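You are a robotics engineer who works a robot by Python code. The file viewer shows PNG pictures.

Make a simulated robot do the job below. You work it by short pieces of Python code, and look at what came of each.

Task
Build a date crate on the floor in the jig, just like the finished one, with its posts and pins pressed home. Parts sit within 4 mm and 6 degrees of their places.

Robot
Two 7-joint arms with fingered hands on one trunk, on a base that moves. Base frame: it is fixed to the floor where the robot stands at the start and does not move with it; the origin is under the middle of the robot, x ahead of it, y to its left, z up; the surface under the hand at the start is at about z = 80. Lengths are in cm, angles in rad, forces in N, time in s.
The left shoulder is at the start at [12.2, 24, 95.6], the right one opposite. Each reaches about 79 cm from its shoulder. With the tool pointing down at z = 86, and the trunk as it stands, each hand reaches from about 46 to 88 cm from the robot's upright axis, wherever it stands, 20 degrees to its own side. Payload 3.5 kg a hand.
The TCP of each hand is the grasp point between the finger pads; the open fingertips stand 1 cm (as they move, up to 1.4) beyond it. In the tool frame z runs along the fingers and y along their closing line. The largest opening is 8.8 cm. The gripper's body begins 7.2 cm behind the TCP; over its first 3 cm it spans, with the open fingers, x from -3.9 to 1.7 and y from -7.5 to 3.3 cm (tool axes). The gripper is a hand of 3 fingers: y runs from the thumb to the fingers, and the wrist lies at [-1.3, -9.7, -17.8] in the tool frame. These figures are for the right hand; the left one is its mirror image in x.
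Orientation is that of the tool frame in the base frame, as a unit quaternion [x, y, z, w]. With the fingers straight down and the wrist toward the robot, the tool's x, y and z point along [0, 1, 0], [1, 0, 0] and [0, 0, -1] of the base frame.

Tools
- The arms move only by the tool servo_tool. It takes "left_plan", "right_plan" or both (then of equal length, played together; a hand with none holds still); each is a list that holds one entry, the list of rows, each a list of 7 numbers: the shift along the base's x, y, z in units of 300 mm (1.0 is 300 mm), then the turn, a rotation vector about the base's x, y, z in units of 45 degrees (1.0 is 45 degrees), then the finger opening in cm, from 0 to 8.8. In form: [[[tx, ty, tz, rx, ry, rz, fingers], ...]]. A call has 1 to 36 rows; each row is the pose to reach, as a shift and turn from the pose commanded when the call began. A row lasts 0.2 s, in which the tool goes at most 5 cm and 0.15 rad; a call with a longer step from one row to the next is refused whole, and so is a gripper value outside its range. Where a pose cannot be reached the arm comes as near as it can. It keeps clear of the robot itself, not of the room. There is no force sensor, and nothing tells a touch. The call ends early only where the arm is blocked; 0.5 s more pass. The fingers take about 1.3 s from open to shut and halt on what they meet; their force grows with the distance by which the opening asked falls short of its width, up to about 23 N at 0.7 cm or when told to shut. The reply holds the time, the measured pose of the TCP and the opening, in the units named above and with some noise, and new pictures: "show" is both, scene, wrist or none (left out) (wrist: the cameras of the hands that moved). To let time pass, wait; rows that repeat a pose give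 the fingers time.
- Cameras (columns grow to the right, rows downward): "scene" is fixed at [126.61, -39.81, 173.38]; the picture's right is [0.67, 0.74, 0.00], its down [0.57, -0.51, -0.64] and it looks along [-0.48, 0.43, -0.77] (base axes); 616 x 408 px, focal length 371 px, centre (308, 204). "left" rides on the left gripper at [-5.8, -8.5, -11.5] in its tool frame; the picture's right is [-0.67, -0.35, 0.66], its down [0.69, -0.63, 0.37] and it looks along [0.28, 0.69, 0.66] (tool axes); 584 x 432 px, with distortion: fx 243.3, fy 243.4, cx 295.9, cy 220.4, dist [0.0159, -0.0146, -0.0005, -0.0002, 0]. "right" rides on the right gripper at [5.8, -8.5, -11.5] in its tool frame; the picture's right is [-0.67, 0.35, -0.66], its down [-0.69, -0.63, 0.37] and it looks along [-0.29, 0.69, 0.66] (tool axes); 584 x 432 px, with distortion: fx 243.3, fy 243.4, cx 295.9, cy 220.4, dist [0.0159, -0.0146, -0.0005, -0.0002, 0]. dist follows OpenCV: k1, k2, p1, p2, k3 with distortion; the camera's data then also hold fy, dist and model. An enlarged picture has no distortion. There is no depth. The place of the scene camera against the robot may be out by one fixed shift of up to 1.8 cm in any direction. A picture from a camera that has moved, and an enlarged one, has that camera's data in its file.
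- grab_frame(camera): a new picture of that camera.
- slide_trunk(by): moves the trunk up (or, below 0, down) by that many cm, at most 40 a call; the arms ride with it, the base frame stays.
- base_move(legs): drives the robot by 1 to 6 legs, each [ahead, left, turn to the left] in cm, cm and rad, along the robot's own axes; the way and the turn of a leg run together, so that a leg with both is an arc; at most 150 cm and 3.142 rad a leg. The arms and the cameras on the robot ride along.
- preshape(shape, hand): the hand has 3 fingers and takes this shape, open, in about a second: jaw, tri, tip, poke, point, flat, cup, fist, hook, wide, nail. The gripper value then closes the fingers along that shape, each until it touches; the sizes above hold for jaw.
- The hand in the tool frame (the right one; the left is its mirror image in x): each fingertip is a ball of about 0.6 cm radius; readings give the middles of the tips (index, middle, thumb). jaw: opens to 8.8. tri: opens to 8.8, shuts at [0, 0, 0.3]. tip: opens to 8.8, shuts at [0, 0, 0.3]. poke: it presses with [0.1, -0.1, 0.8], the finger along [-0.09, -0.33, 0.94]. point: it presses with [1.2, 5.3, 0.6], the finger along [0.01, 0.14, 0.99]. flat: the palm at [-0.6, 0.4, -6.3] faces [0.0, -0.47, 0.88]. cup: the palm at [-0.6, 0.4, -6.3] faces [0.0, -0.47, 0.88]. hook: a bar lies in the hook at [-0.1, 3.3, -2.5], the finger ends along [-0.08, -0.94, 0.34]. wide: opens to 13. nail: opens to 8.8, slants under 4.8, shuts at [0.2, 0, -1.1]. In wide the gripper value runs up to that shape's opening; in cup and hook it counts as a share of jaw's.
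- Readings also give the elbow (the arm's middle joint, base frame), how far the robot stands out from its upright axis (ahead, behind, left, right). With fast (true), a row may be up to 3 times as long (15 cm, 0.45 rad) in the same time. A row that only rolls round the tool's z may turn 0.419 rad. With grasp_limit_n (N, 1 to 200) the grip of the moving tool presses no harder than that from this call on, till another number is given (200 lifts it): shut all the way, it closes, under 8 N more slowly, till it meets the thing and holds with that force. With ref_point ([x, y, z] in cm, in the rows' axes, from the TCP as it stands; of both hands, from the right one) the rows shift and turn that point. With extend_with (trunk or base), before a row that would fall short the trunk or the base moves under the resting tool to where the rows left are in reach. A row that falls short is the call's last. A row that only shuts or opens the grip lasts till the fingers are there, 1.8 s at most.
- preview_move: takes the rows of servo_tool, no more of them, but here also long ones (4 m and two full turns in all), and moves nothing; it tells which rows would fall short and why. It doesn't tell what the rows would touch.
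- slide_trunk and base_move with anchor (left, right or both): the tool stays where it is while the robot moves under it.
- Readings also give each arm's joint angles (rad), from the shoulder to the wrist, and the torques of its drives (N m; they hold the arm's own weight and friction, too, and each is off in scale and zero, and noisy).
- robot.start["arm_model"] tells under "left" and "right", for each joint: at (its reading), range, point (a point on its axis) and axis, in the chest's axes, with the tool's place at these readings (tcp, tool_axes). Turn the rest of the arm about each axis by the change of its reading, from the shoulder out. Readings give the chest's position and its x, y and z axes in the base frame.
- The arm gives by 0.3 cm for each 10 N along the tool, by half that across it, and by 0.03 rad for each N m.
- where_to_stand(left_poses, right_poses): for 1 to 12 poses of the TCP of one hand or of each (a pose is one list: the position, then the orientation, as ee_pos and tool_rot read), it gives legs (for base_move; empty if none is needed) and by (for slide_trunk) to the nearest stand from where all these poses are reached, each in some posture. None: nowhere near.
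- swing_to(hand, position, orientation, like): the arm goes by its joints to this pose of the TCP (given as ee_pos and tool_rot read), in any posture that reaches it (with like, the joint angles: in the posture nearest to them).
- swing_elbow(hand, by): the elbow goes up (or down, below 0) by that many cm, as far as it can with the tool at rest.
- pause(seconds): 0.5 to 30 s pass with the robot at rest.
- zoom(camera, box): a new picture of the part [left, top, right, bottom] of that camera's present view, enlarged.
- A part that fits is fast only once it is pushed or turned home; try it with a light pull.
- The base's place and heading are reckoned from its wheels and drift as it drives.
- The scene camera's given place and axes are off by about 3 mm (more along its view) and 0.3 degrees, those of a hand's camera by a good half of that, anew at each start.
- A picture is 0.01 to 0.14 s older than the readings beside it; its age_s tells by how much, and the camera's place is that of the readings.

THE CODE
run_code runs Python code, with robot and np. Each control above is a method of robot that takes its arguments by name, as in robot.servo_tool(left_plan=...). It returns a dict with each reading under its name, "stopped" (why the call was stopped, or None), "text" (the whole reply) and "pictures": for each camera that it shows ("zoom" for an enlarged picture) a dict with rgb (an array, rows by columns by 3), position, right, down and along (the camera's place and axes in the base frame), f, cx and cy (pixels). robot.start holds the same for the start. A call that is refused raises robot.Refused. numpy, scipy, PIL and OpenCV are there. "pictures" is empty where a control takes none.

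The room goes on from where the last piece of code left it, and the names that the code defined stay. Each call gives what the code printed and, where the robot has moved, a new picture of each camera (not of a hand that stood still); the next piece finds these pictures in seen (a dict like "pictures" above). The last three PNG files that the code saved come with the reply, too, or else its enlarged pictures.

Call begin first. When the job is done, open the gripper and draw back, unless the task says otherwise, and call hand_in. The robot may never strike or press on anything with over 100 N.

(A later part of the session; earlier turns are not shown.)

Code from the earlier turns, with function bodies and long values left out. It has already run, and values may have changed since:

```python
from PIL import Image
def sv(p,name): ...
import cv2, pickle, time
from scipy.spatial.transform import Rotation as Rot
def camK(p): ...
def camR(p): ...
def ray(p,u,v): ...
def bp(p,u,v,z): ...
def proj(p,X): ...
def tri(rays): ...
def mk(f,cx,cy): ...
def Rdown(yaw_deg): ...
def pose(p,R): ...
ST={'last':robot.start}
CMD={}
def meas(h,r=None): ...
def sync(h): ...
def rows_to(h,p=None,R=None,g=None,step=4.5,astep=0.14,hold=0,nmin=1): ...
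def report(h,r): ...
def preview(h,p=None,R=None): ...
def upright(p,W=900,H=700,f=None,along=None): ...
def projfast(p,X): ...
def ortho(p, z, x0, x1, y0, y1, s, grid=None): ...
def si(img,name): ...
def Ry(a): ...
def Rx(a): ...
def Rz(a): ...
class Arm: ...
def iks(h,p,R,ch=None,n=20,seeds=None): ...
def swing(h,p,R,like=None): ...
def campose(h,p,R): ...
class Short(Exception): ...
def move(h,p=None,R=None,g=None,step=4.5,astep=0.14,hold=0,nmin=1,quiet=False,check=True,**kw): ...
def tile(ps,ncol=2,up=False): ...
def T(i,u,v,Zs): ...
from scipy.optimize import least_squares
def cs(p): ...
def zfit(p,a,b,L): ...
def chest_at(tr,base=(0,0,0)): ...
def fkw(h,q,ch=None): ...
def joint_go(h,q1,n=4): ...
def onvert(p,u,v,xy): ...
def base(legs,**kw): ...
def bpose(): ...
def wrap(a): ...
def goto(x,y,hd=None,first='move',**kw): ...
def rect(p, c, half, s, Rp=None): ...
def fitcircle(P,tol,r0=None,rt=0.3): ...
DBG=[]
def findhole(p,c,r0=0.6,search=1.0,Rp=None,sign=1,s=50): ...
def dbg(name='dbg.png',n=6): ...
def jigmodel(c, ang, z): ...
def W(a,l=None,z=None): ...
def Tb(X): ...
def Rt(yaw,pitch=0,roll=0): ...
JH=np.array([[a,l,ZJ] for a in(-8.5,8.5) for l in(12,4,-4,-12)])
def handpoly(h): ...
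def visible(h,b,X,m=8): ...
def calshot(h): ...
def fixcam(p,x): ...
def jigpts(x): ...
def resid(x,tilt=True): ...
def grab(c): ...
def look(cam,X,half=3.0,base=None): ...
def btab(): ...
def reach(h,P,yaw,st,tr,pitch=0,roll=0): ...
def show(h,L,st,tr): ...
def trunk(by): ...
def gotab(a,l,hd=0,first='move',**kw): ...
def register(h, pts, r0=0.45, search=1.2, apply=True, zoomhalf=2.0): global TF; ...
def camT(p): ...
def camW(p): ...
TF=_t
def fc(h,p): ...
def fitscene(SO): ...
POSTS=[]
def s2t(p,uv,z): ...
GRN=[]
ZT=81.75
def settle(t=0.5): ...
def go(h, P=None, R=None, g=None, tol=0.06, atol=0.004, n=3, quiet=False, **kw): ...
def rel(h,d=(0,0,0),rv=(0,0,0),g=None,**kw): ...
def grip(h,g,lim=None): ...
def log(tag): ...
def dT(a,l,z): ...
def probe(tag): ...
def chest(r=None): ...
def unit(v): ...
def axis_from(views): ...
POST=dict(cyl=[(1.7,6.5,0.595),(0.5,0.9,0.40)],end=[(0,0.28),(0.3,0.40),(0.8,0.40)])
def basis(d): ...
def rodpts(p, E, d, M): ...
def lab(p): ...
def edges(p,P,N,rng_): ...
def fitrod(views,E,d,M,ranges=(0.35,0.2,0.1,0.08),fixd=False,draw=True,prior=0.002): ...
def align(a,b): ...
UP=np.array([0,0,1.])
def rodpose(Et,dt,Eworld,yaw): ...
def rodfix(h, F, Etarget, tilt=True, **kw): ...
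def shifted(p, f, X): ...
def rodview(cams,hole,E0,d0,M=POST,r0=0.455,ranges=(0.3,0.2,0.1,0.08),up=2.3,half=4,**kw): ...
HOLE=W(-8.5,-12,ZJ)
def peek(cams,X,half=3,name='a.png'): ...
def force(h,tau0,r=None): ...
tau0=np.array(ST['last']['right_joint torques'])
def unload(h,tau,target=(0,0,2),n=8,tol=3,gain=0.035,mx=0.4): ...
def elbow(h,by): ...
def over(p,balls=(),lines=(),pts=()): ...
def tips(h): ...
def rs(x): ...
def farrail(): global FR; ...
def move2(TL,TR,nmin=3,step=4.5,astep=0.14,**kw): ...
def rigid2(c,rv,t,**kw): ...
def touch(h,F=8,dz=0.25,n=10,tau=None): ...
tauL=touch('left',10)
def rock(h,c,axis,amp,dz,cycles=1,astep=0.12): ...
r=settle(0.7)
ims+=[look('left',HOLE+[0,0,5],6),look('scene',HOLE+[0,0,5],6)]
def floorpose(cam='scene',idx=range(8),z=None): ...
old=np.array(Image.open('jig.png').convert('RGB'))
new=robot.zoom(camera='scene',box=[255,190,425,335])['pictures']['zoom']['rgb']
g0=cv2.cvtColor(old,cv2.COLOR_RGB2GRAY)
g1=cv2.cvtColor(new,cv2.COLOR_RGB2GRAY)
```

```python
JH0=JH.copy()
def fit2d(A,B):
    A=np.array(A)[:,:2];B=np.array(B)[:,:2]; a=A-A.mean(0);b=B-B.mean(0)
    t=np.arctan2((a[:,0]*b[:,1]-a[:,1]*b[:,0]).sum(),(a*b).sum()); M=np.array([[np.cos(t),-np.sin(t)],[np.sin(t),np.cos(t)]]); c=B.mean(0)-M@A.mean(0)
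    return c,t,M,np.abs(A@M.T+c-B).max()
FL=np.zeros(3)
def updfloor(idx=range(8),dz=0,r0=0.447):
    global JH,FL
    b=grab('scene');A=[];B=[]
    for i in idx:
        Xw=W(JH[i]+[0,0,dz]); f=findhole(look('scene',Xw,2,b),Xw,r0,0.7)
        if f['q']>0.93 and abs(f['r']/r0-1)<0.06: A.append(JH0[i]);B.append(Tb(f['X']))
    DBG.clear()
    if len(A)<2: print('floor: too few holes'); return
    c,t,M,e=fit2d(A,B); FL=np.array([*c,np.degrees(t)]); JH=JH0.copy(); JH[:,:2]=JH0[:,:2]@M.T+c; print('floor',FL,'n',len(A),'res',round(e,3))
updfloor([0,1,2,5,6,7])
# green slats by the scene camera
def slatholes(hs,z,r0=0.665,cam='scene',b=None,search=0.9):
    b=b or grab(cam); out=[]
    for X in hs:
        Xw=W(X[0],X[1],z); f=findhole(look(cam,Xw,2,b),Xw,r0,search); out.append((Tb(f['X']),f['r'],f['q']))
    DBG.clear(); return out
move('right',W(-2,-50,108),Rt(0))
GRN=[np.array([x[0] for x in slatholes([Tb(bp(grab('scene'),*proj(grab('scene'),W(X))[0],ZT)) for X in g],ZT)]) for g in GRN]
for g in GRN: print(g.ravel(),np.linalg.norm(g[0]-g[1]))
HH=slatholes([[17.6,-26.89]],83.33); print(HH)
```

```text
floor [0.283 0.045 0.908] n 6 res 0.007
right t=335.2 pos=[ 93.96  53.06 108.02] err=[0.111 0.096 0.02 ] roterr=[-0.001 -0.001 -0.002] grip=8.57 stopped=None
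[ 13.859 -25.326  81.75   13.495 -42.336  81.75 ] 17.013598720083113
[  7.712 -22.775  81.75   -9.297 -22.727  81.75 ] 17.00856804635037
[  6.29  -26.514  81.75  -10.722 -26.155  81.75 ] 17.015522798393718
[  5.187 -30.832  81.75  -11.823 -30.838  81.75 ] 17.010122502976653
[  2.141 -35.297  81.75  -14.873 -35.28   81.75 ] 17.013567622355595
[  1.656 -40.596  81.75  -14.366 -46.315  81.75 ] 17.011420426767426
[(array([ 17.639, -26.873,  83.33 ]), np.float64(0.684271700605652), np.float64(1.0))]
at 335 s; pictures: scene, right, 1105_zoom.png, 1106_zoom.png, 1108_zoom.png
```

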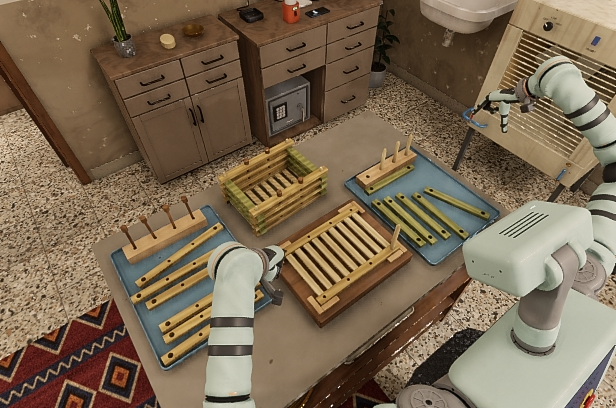

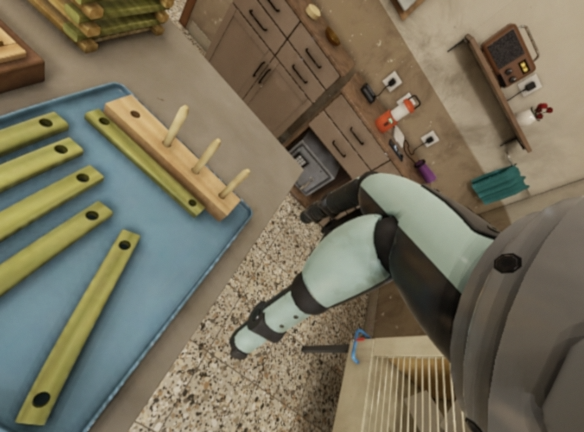

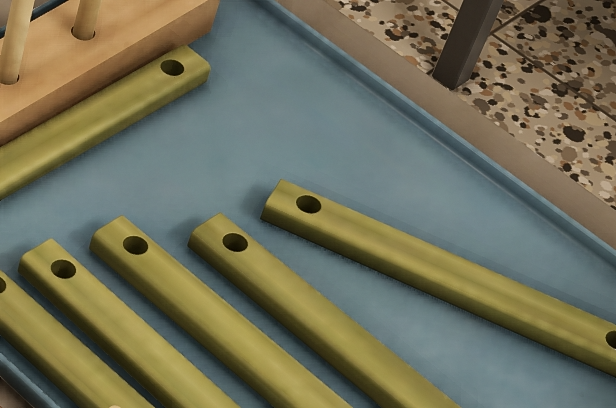

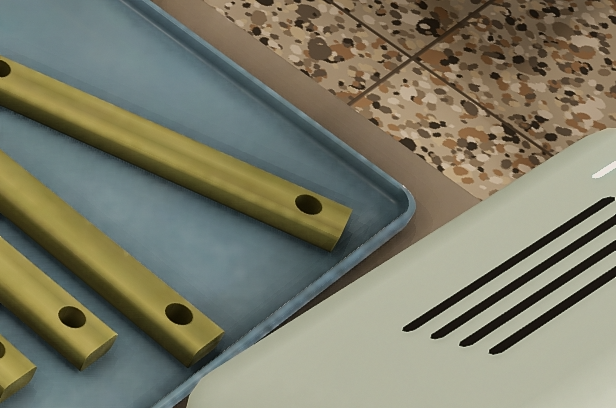

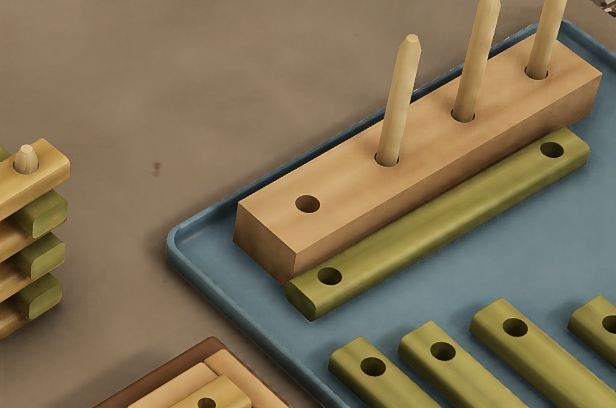

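```python
def nopic(): si(np.zeros((4,4,3),np.uint8),'n.png')
def sight(h,marks,b=None,search=0.7,maxn=7):
    b=b or grab(h); obs=[]
    ms=sorted([m for m in marks if visible(h,b,W(m[0]),m=4)],key=lambda m:np.linalg.norm(W(m[0])-b['position']))
    for X,r0 in ms:
        if len(obs)>=maxn: break
        Xw=W(X); f=findhole(look(h,Xw,1.8,b),Xw,r0,search)
        if f['q']>0.9 and abs(f['r']/r0-1)<0.08: obs.append((Xw,f['ray'][1]))
    DBG.clear(); return b,obs
def locate(h,marks,rebase=True,quiet=False,srot=0.003,**kw):
    b,obs=sight(h,marks,**kw); p,R=meas(h)
    if len(obs)<2: print('locate: too few',len(obs)); return None
    def rs(x):
        Q=Rot.from_rotvec(x[3:]); o=p+x[:3]+Q.apply(b['position']-p); out=[]
        for X,d in obs:
            d=Q.apply(d); e=X-o; out.append((e-(e@d)*d)/0.02)
        return np.r_[np.concatenate(out),x[:3]/0.25,x[3:]/srot]
    s=least_squares(rs,np.zeros(6),loss='soft_l1',f_scale=2.0); x=s.x; Q=Rot.from_rotvec(x[3:])
    pt=p+x[:3]; Rt_=Q*R
    if not quiet: print(h,'n',len(obs),'true',Tb(pt),'true-meas',Tb(pt)-Tb(p),'true-cmd',Tb(pt)-Tb(CMD[h]['p']),'rot',x[3:],'rot-cmd',Rz(-TF[2]).apply((Rt_*CMD[h]['R'].inv()).as_rotvec()),'res',round(np.abs(s.fun[:-6]).max()*0.02,3))
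    if rebase: CMD[h]['p']=pt; CMD[h]['R']=Rt_
    def corr(z):
        return dict(z,position=p+x[:3]+Q.apply(np.array(z['position'])-p),right=Q.apply(z['right']),down=Q.apply(z['down']),along=Q.apply(z['along']))
    return dict(p=pt,R=Rt_,corr=corr,n=len(obs))
def gmarks(): return [(X,0.665) for g in GRN if g is not None for X in g]
HOLD=[(np.array([17.639,-26.873,83.33]),0.685)]
def around(i,yaw):
    P=POSTS[i]; R=Rt(yaw)
    move('right',W(P[0],P[1],98),R,g=3.5)
    move('right',W(P[0],P[1],94.3),R,step=1.5)
    locate('right',gmarks()+HOLD)
    move('right',W(P[0],P[1],90.6),R,step=1.0)
    L=locate('right',gmarks()+HOLD)
    if np.linalg.norm(L['p']-W(P[0],P[1],90.6))>0.06:
        move('right',W(P[0],P[1],90.6),R); L=locate('right',gmarks()+HOLD)
    grip('right',2.2); settle(0.5)
    p=L['p']; T=[(p+L['R'].apply(t),0.6) for t in ST['last']['right_fingertips']]; print(ST['last']['right_fingertips'])
    V=[L['corr'](look('right',p,2.5)),look('scene',p,3),look('left',p,3)]
    si(tile([over(v,T,[[W(P[0],P[1],83.3),W(P)]],[p]) for v in V],3),'a.png')
move('left',W(0,10,102),Rt(-50))
around(1,-5)
```

```text
left t=336.9 pos=[ 88.82  -6.77 102.04] err=[0.147 0.076 0.04 ] roterr=[-0.003 -0.003  0.002] grip=0.02 stopped=None
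right t=338.9 pos=[73.48 37.   98.02] err=[0.124 0.122 0.02 ] roterr=[ 0.002  0.001 -0.003] grip=3.57 stopped=None
right t=340.5 pos=[73.39 36.88 94.44] err=[0.034 0.002 0.14 ] roterr=[ 0.004  0.001 -0.003] grip=3.57 stopped=None
right n 3 true [ 17.653 -32.929  94.346] true-meas [ 0.075 -0.074 -0.094] true-cmd [ 0.041 -0.078  0.046] rot [0.    0.    0.001] rot-cmd [-0.004 -0.002 -0.002] res 0.006
right t=341.6 pos=[73.46 36.88 90.49] err=[ 0.104  0.002 -0.11 ] roterr=[-0.002 -0.001 -0.003] grip=3.57 stopped=None
right n 3 true [ 17.591 -32.782  90.369] true-meas [ 0.083  0.076 -0.121] true-cmd [-0.021  0.069 -0.231] rot [-0.  0.  0.] rot-cmd [ 0.002  0.001 -0.002] res 0.007
right t=342.3 pos=[73.41 37.06 90.83] err=[0.054 0.182 0.23 ] roterr=[-0.002 -0.001 -0.003] grip=3.57 stopped=None
right n 3 true [ 17.564 -33.156  90.611] true-meas [-0.004 -0.12  -0.219] true-cmd [-0.047 -0.305  0.011] rot [-0.  0.  0.] rot-cmd [ 0.002  0.001 -0.002] res 0.008
right grip 2.15 [[0.07, 1.62, 0.27], [-0.77, -0.34, -3.92], [0.07, -1.81, 0.34]]
[[0.07, 1.62, 0.27], [-0.77, -0.34, -3.92], [-0.04, -1.7, 0.21]]
at 345 s; pictures: scene, right, left, a.png
```

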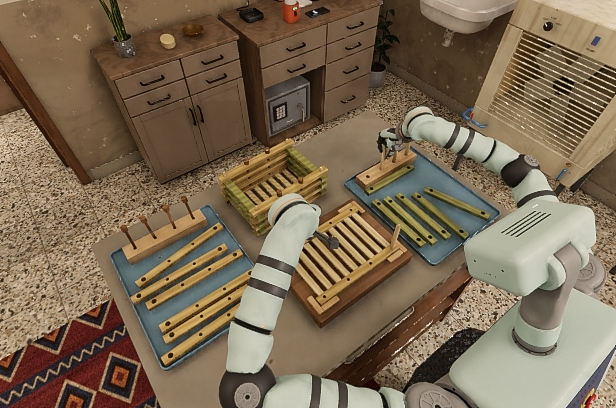

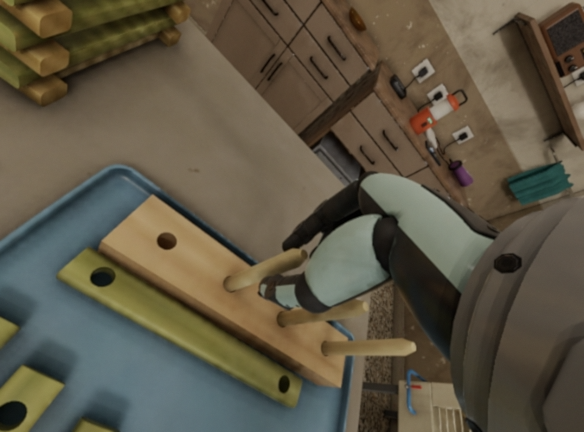

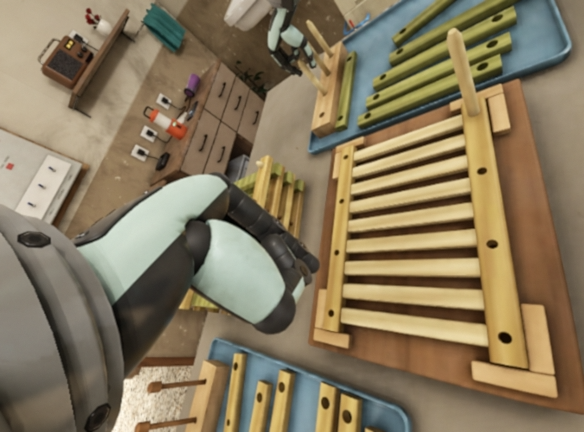

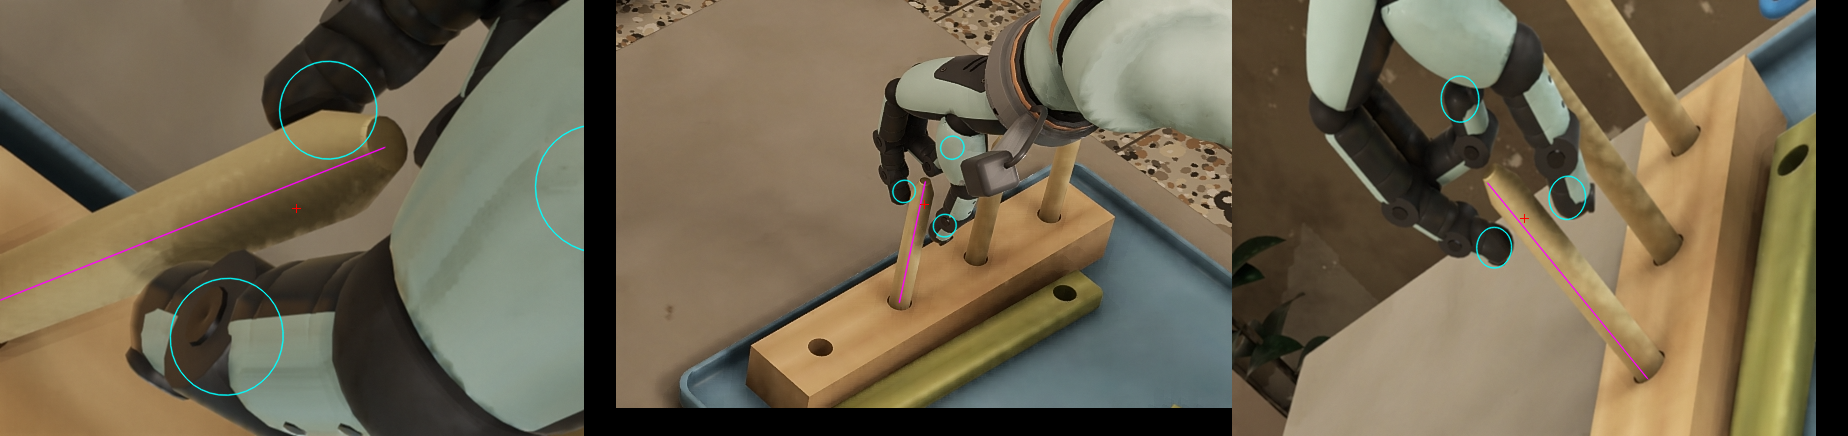

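```python
def servo(h,P,R,marks,tol=0.07,n=5,ztol=0.2,**kw):
    for k in range(n):
        L=locate(h,marks,**kw); e=np.array(P)-L['p']
        if np.hypot(*e[:2])<tol and abs(e[2])<ztol and (L['R']*R.inv()).magnitude()<0.012: break
        if k==n-1: break
        if abs(e[2])<ztol*0.7: e[2]=0
        move(h,L['p']+e*0.85,R if (L['R']*R.inv()).magnitude()>0.008 else L['R'],quiet=True,nmin=2,check=False)
    return L
P=POSTS[1]
L=servo('right',W(P[0],P[1],90.6),Rt(-5),gmarks()+HOLD)
grip('right',0,lim=5); settle(1); print(ST['last']['right_fingertips'],ST['last']['right_grip_width'])
def gripview(h,L,lines=(),cams=None):
    p=L['p']; T=[(p+L['R'].apply(t),0.6) for t in ST['last'][h+'_fingertips']]
    V=[L['corr'](look(h,p,2.5))]+[look(c,p,3) for c in (cams or ('scene','left' if h=='right' else 'right'))]
    si(tile([over(v,T,lines,[p]) for v in V],3),'a.png')
gripview('right',L,[[W(P[0],P[1],83.3),W(P)]])
```

```text
right n 3 true [ 17.574 -33.148  90.608] true-meas [-0.002 -0.133 -0.232] true-cmd [ 0.01   0.008 -0.003] rot [-0.     0.     0.001] rot-cmd [ 0. -0.  0.] res 0.009
right n 3 true [ 17.661 -32.653  90.546] true-meas [ 0.115 -0.017 -0.184] true-cmd [ 0.055  0.242 -0.062] rot [-0.001  0.    -0.   ] rot-cmd [ 0.    -0.    -0.001] res 0.009
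right n 3 true [ 17.608 -32.741  90.77 ] true-meas [ 0.15  -0.071 -0.12 ] true-cmd [-0.011  0.08   0.224] rot [-0.  0.  0.] rot-cmd [-0.  0.  0.] res 0.008
right n 3 true [ 17.672 -33.061  90.42 ] true-meas [ 0.123  0.005 -0.21 ] true-cmd [ 0.061 -0.227 -0.206] rot [-0.     0.     0.001] rot-cmd [-0.     0.     0.001] res 0.007
right n 3 true [ 17.577 -32.752  90.743] true-meas [ 0.028 -0.076 -0.087] true-cmd [-0.044  0.13   0.17 ] rot [-0.     0.     0.001] rot-cmd [-0.  0. -0.] res 0.008
right grip 0.96 [[0.11, 0.99, 0.29], [-0.67, -0.32, -3.94], [0.04, -1.11, 0.13]]
[[0.06, 0.85, 0.36], [-0.63, -0.31, -4.4], [0.0, -0.99, 0.38]] 0.5
at 350 s; pictures: scene, right, a.png
```

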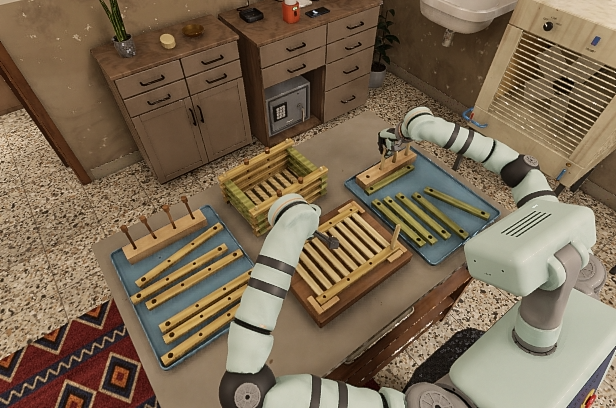

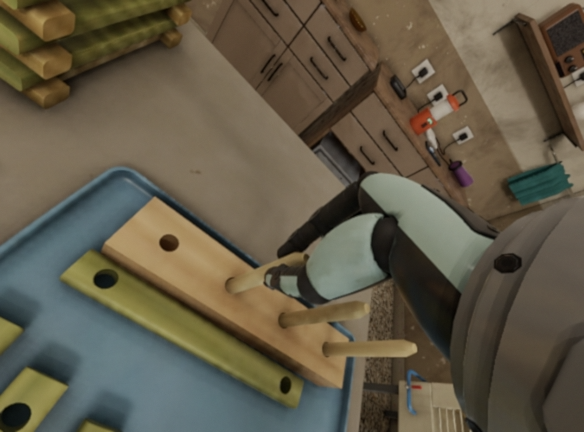

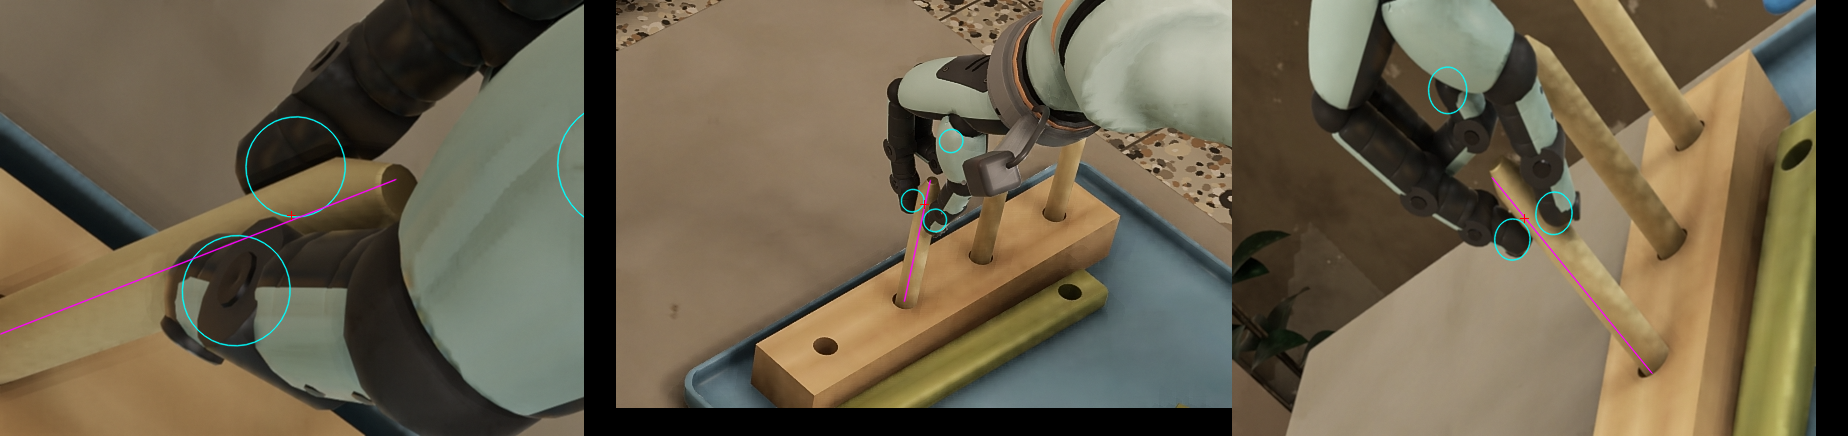

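```python
for k in range(3):
    settle(0.7); print(ST['last']['right_fingertips'],ST['last']['right_grip_width'])
p=L['p']; V=[look('right',p,1.5),look('scene',p,1.5),look('left',p,1.5)]
si(tile([cv2.resize(v['rgb'][100:330,170:450],None,fx=2.2,fy=2.2,interpolation=cv2.INTER_CUBIC) for v in V],3),'a.png')
```

```text
[[0.0, 0.84, 0.25], [-0.67, -0.32, -4.53], [0.0, -0.99, 0.38]] 0.66
[[0.0, 0.84, 0.25], [-0.67, -0.32, -4.53], [-0.04, -1.04, 0.17]] 0.73
[[0.0, 0.84, 0.25], [-0.69, -0.25, -4.73], [-0.04, -1.04, 0.17]] 0.69
at 352 s; pictures: scene, a.png
```

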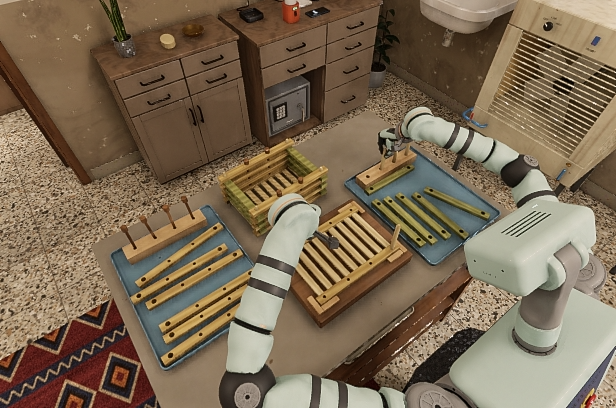

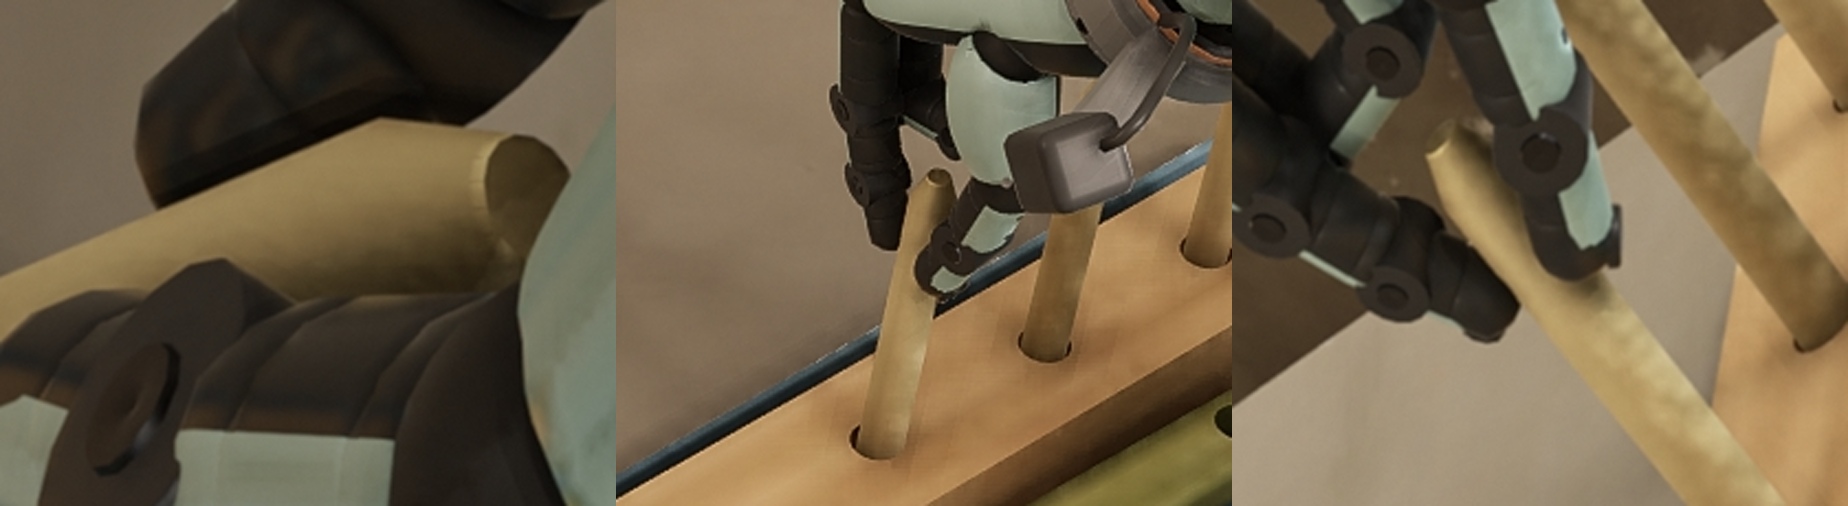

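```python
rel('right',(0,0,3.6),step=0.5); print(ST['last']['right_fingertips'],ST['last']['right_grip_width'])
rel('right',(0,0,3.6),step=1.2); print(ST['last']['right_fingertips'],ST['last']['right_grip_width'])
E0=CMD['right']['p']-[0,0,10.25]
V=peek(('right','left','scene'),E0+[0,0,5],7)
```

```text
right t=353.6 pos=[73.47 36.73 94.39] err=[ 0.084 -0.048  0.047] roterr=[-0.003  0.    -0.001] grip=0.69 stopped=None
[[0.0, 0.84, 0.25], [-0.69, -0.25, -4.73], [-0.04, -1.04, 0.17]] 0.69
right t=354.6 pos=[73.64 36.84 97.95] err=[0.254 0.062 0.007] roterr=[ 0.    -0.    -0.001] grip=0.65 stopped=None
[[0.0, 0.84, 0.25], [-0.69, -0.25, -4.73], [-0.04, -1.04, 0.17]] 0.65
at 355 s; pictures: scene, right, a.png
```

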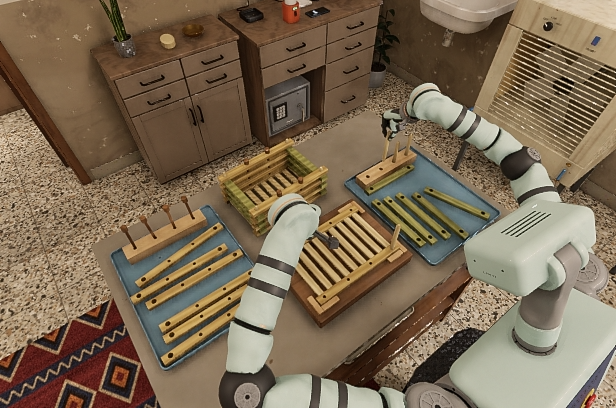

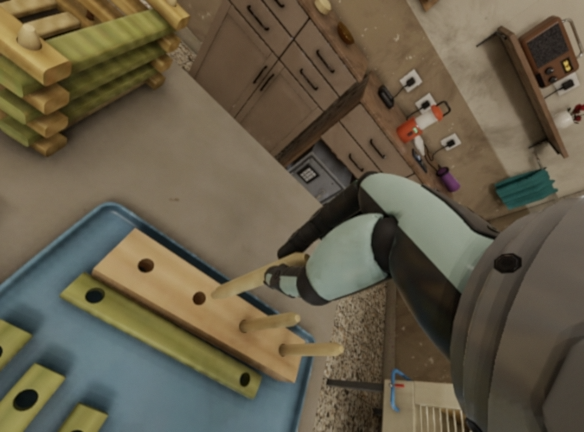

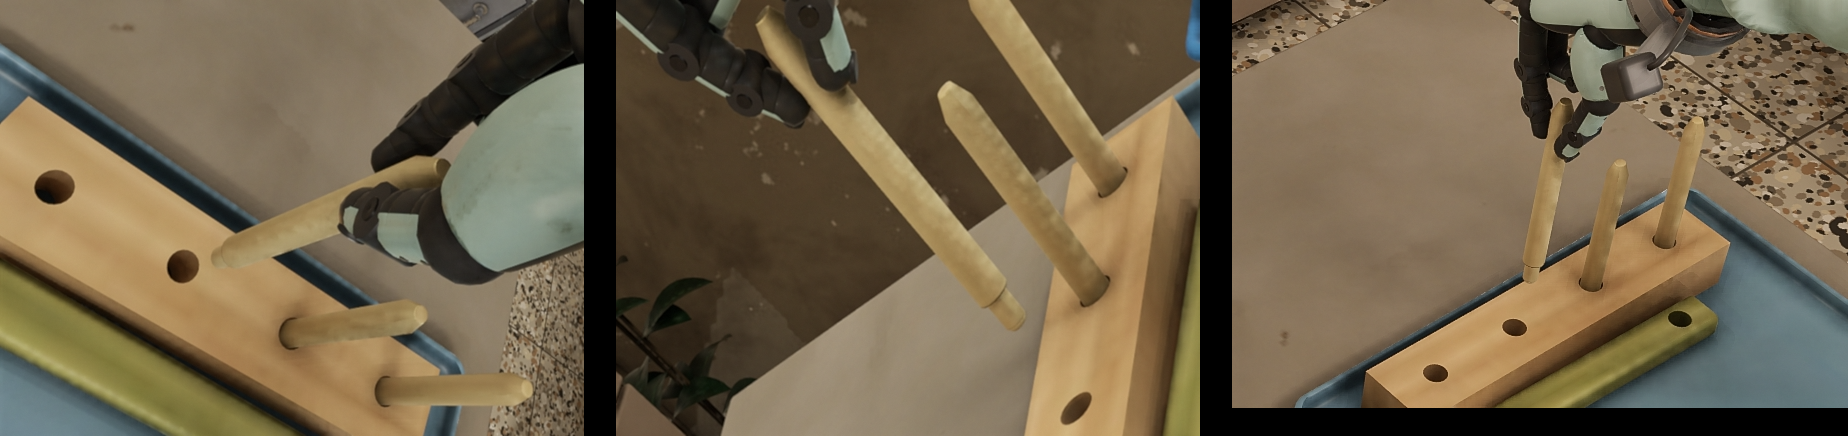

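```python
move('left',W(3,11,99),Rt(-62))
HOLE=W(JH[7]); 
rel('right',(0,0,2),step=2)
move('right',HOLE+[0,0,14],Rt(40),step=2.5,astep=0.1)
move('right',HOLE+[0,0,10.25+2],Rt(40),step=1)
print(ST['last']['right_joint angles'],ST['last']['right_fingertips'])
F=rodview(('right','left','scene'),HOLE,HOLE+[0,0,2],UP,ranges=(0.5,0.35,0.2,0.1,0.08))
```

```text
left t=355.5 pos=[85.76 -7.61 99.14] err=[0.136 0.075 0.14 ] roterr=[ 0.005 -0.005 -0.   ] grip=0.02 stopped=None
right t=356.1 pos=[ 73.49  36.84 100.07] err=[0.104 0.062 0.127] roterr=[-0.001  0.001  0.011] grip=0.65 stopped=None
right t=359.2 pos=[81.05 15.35 99.44] err=[ 0.181 -0.068  0.055] roterr=[-0.002  0.001  0.003] grip=0.65 stopped=None
right t=360.1 pos=[80.91 15.49 97.63] err=[ 0.041  0.072 -0.005] roterr=[-0.003  0.004  0.003] grip=0.65 stopped=None
[1.864, 0.874, -0.941, 1.454, 1.908, -1.59, 0.77] [[0.0, 0.84, 0.25], [-0.69, -0.25, -4.73], [-0.04, -1.04, 0.17]]
right hole off [-0.075 -0.043  0.   ] 0.458 0.9
left hole off [-0.125 -0.081  0.   ] 0.456 1.0
scene hole off [ 0.003 -0.003  0.   ] 0.456 1.0
end-hole [-0.13  -0.323  1.721] axis [0.022 0.01  1.   ] 0.004 [63, 63, 63]
at 360 s; pictures: scene, right, left, a.png
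```

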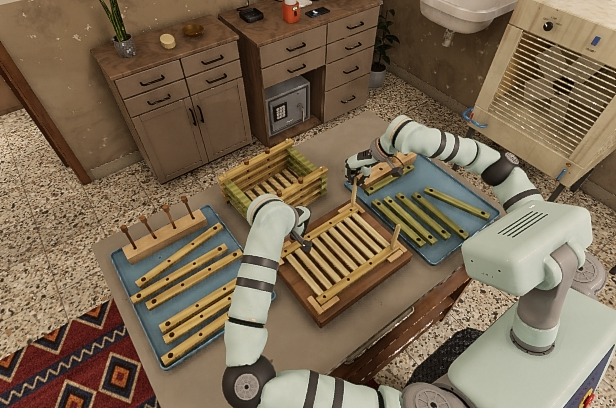

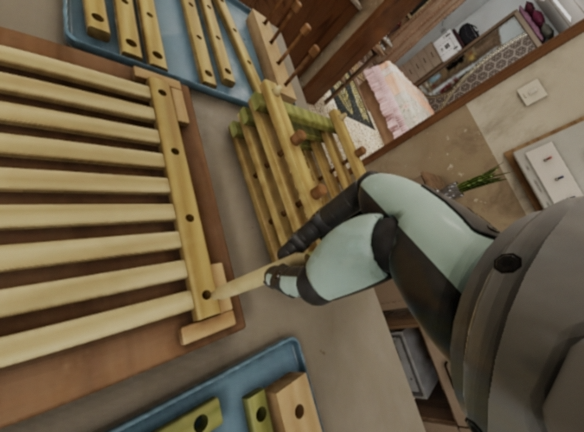

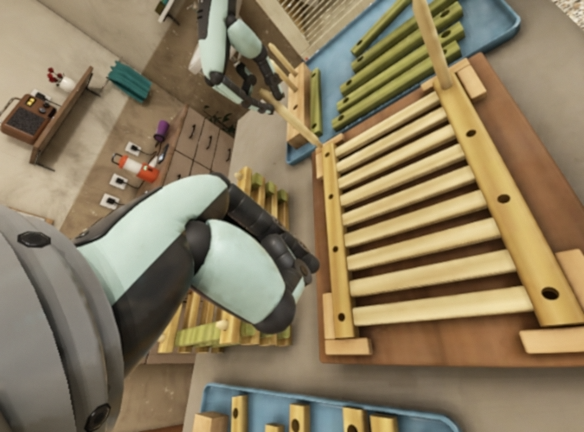

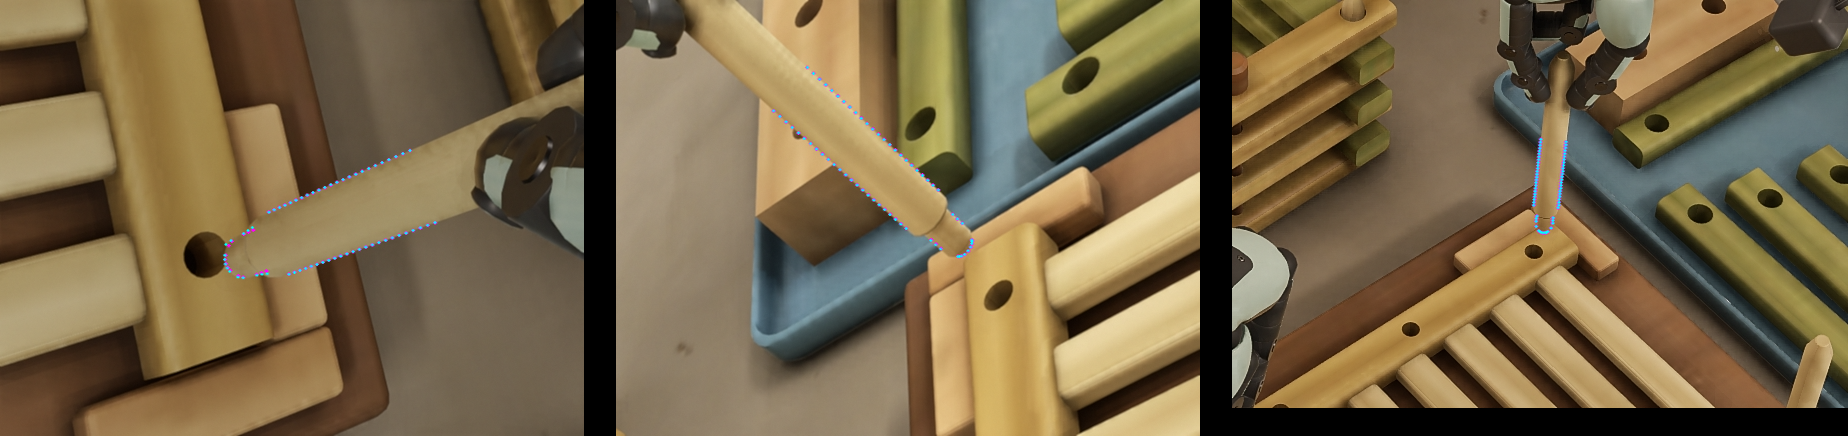

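```python
FREE=set(range(8))-{3}
def jmarks(): return [(JH[i],0.456 if i in(0,3,4,7) else 0.437) for i in FREE]
def rodview(cams,hole,E0,d0,M=POST,marks=None,ranges=(0.3,0.2,0.1,0.08),up=2.3,half=4,**kw):
    V=[]
    for c in cams:
        z=look(c,E0+d0*up-[0,0,0.3*(E0[2]-hole[2])],half)
        if c!='scene':
            L=locate(c,marks or jmarks(),rebase=False,quiet=True,maxn=5)
            if L: z=L['corr'](z)
        V.append(z)
    F=fitrod(V,E0,d0,M,ranges=ranges,**kw); print('end-hole',Tb(F['E'])-Tb(hole),'axis',Rz(-TF[2]).apply(F['d']),round(F['med'],3),F['n'])
    si(tile(F['ims'],3),'a.png'); return F
def aim(h,F,hole,cams,hts=(1.1,0.7,0.6,0.55,0.5,0.45),tol=0.08,**kw):
    for k,ht in enumerate(hts):
        tilt=np.hypot(*F['d'][:2])>0.02
        e=hole-F['E']; T=F['E']+e*(1 if k==0 else 0.7); T[2]=hole[2]+ht
        rodfix(h,F,T,tilt=tilt,step=0.4,astep=0.03,quiet=True,nmin=2)
        F=rodview(cams,hole,T,UP if tilt else F['d'],**kw)
        if F['med']>0.04: raise Short('bad fit')
        if np.hypot(*(F['E']-hole)[:2])<tol and F['E'][2]-hole[2]<0.9: break
    return F
F=aim('right',F,HOLE,('right','left','scene'))
```

```text
end-hole [-0.072 -0.084  1.086] axis [0.005 0.009 1.   ] 0.004 [63, 63, 63]
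end-hole [ 0.026 -0.041  0.663] axis [0.001 0.008 1.   ] 0.004 [63, 63, 63]
at 361 s; pictures: scene, right, a.png
```

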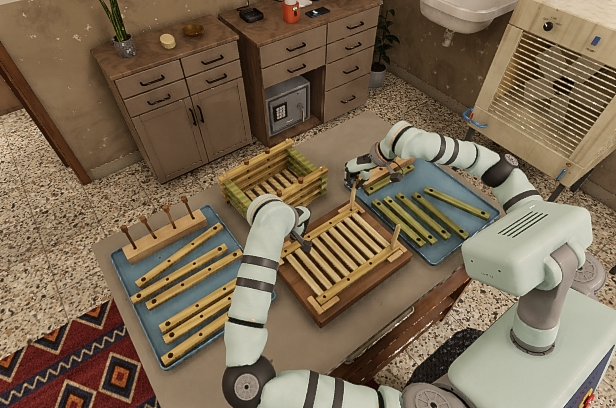

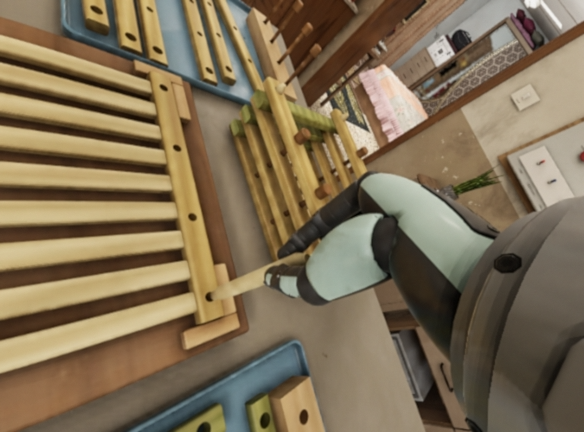

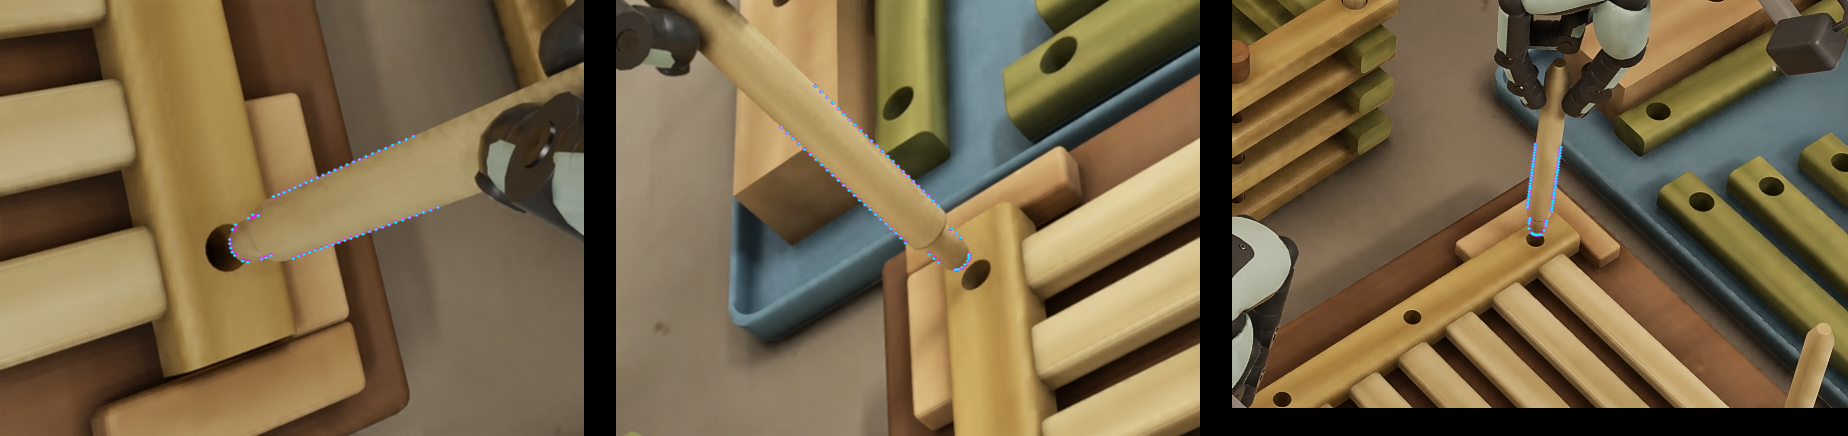

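```python
def insert(h,F,hole,depth,Fmax=6,extra=0.9,dz=0.3):
    tau=np.array(ST['last'][h+'_joint torques']); z0=CMD[h]['p'][2]; ht=F['E'][2]-hole[2]
    e=hole-F['E']; rel(h,(e[0]*0.5,e[1]*0.5,-ht-0.25),step=0.25,quiet=True,check=False)
    while True:
        dep=z0-CMD[h]['p'][2]-ht; Fo=force(h,tau); print('  depth %.2f'%dep,Fo,ST['last'][h+'_grip_width'])
        if Fo[2]>Fmax or dep>depth+extra: break
        rel(h,(0,0,-dz),step=0.15,quiet=True,check=False)
    return tau,dep
tau0,dep=insert('right',F,HOLE,1.45)
V=peek(('right','left','scene'),HOLE+[0,0,3],5)
```

```text
depth 0.25 [ 0.97   0.233 -0.006] 0.64
  depth 0.55 [0.122 0.116 0.205] 0.64
  depth 0.85 [ 1.787  1.671 -0.281] 0.64
  depth 1.15 [ 1.75   1.337 -0.487] 0.64
  depth 1.45 [ 0.333  0.28  -0.063] 0.64
  depth 1.75 [-1.934  1.13   2.735] 0.64
  depth 2.05 [-1.818  2.301  2.175] 0.64
  depth 2.35 [-0.291  3.562  5.143] 0.64
  depth 2.65 [0.411 4.418 9.16 ] 0.63
at 368 s; pictures: scene, right, a.png
```

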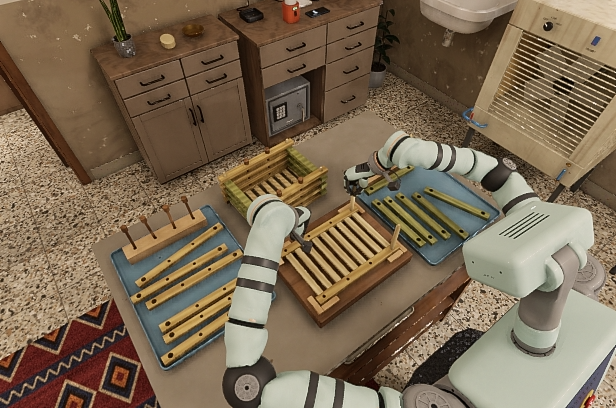

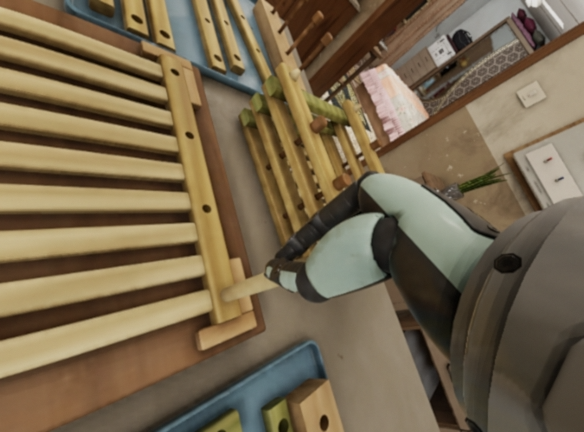

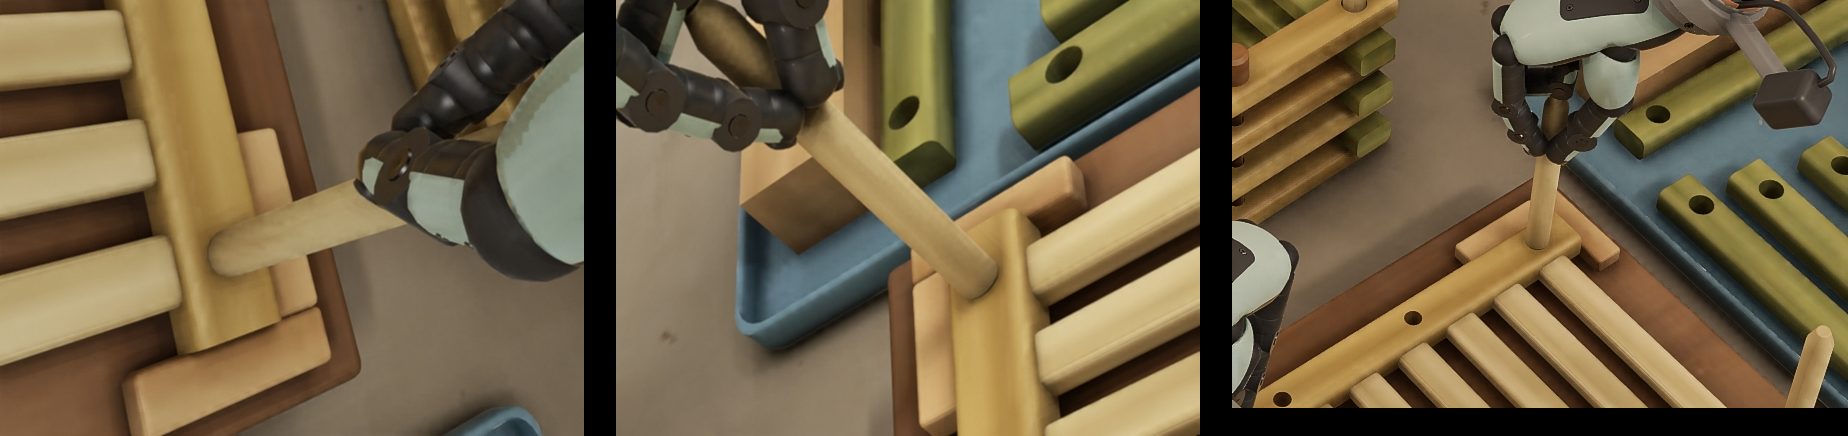

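```python
rel('right',(0,0,0.4),quiet=True); grip('right',3.5); print(force('right',tau0))
rel('right',(0,0,7),step=1.2); FREE-={7}
ims=[look('left',HOLE+[0,0,5],7)]
HOLD.append((np.array([17.63,-32.875,83.33]),0.685))
def around(i,yaw,dl=-0.05):
    P=POSTS[i]; R=Rt(yaw)
    move('right',W(P[0],P[1],100),R,g=3.5,step=3.5,quiet=True)
    move('right',W(P[0],P[1]+dl,94.3),R,step=1.5,quiet=True)
    locate('right',gmarks()+HOLD)
    move('right',W(P[0],P[1]+dl,91.6),R,step=1.0,quiet=True)
    locate('right',gmarks()+HOLD)
    move('right',W(P[0],P[1]+dl,90.7),R,step=0.5,quiet=True)
    L=servo('right',W(P[0],P[1]+dl,90.7),R,gmarks()+HOLD,tol=0.09,ztol=0.35,n=6)
    return L
L=around(2,-10); P=POSTS[2]
print(ST['last']['right_joint angles'])
grip('right',2.0); grip('right',0,lim=5); settle(1); print(ST['last']['right_fingertips'],ST['last']['right_grip_width'])
gripview('right',L,[[W(P[0],P[1],83.3),W(P)]]); si(tile(ims),'b.png')
```

```text
right grip 3.48 [[-0.01, 2.29, 0.35], [-0.8, -0.42, -4.13], [0.01, -2.48, 0.37]]
[-2.515 -1.999 11.205]
right t=371.9 pos=[ 81.11  14.96 100.83] err=[ 0.192 -0.154  0.112] roterr=[-0.    -0.     0.004] grip=3.47 stopped=None
right n 3 true [ 17.663 -38.834  94.04 ] true-meas [ 0.127  0.041 -0.25 ] true-cmd [ 0.047  0.072 -0.26 ] rot [-0.     0.    -0.001] rot-cmd [ 0.003 -0.001  0.007] res 0.005
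right n 2 true [ 17.5   -39.012  91.796] true-meas [ 0.036  0.007 -0.054] true-cmd [-0.116 -0.106  0.196] rot [ 0.  0. -0.] rot-cmd [-0.007 -0.001 -0.004] res 0.001
right n 2 true [ 17.735 -38.934  90.82 ] true-meas [ 0.07  -0.096 -0.1  ] true-cmd [ 0.119 -0.028  0.12 ] rot [0. 0. 0.] rot-cmd [ 0.002 -0.    -0.   ] res 0.003
right n 2 true [ 17.557 -38.852  90.663] true-meas [ 0.051  0.015 -0.187] true-cmd [-0.077  0.058 -0.157] rot [ 0.  0. -0.] rot-cmd [ 0.  0. -0.] res 0.004
[1.696, 1.161, -1.035, 1.229, 1.609, -1.48, 1.084]
right grip 1.74 [[-0.05, 1.61, 0.38], [-0.69, -0.33, -3.95], [0.06, -1.74, 0.33]]
right grip 0.51 [[-0.08, 1.04, 0.37], [-0.61, -0.29, -4.42], [-0.04, -0.98, 0.32]]
[[-0.08, 1.04, 0.37], [-0.81, -0.29, -4.64], [-0.04, -0.98, 0.32]] 0.5
at 382 s; pictures: scene, right, a.png, b.png
```

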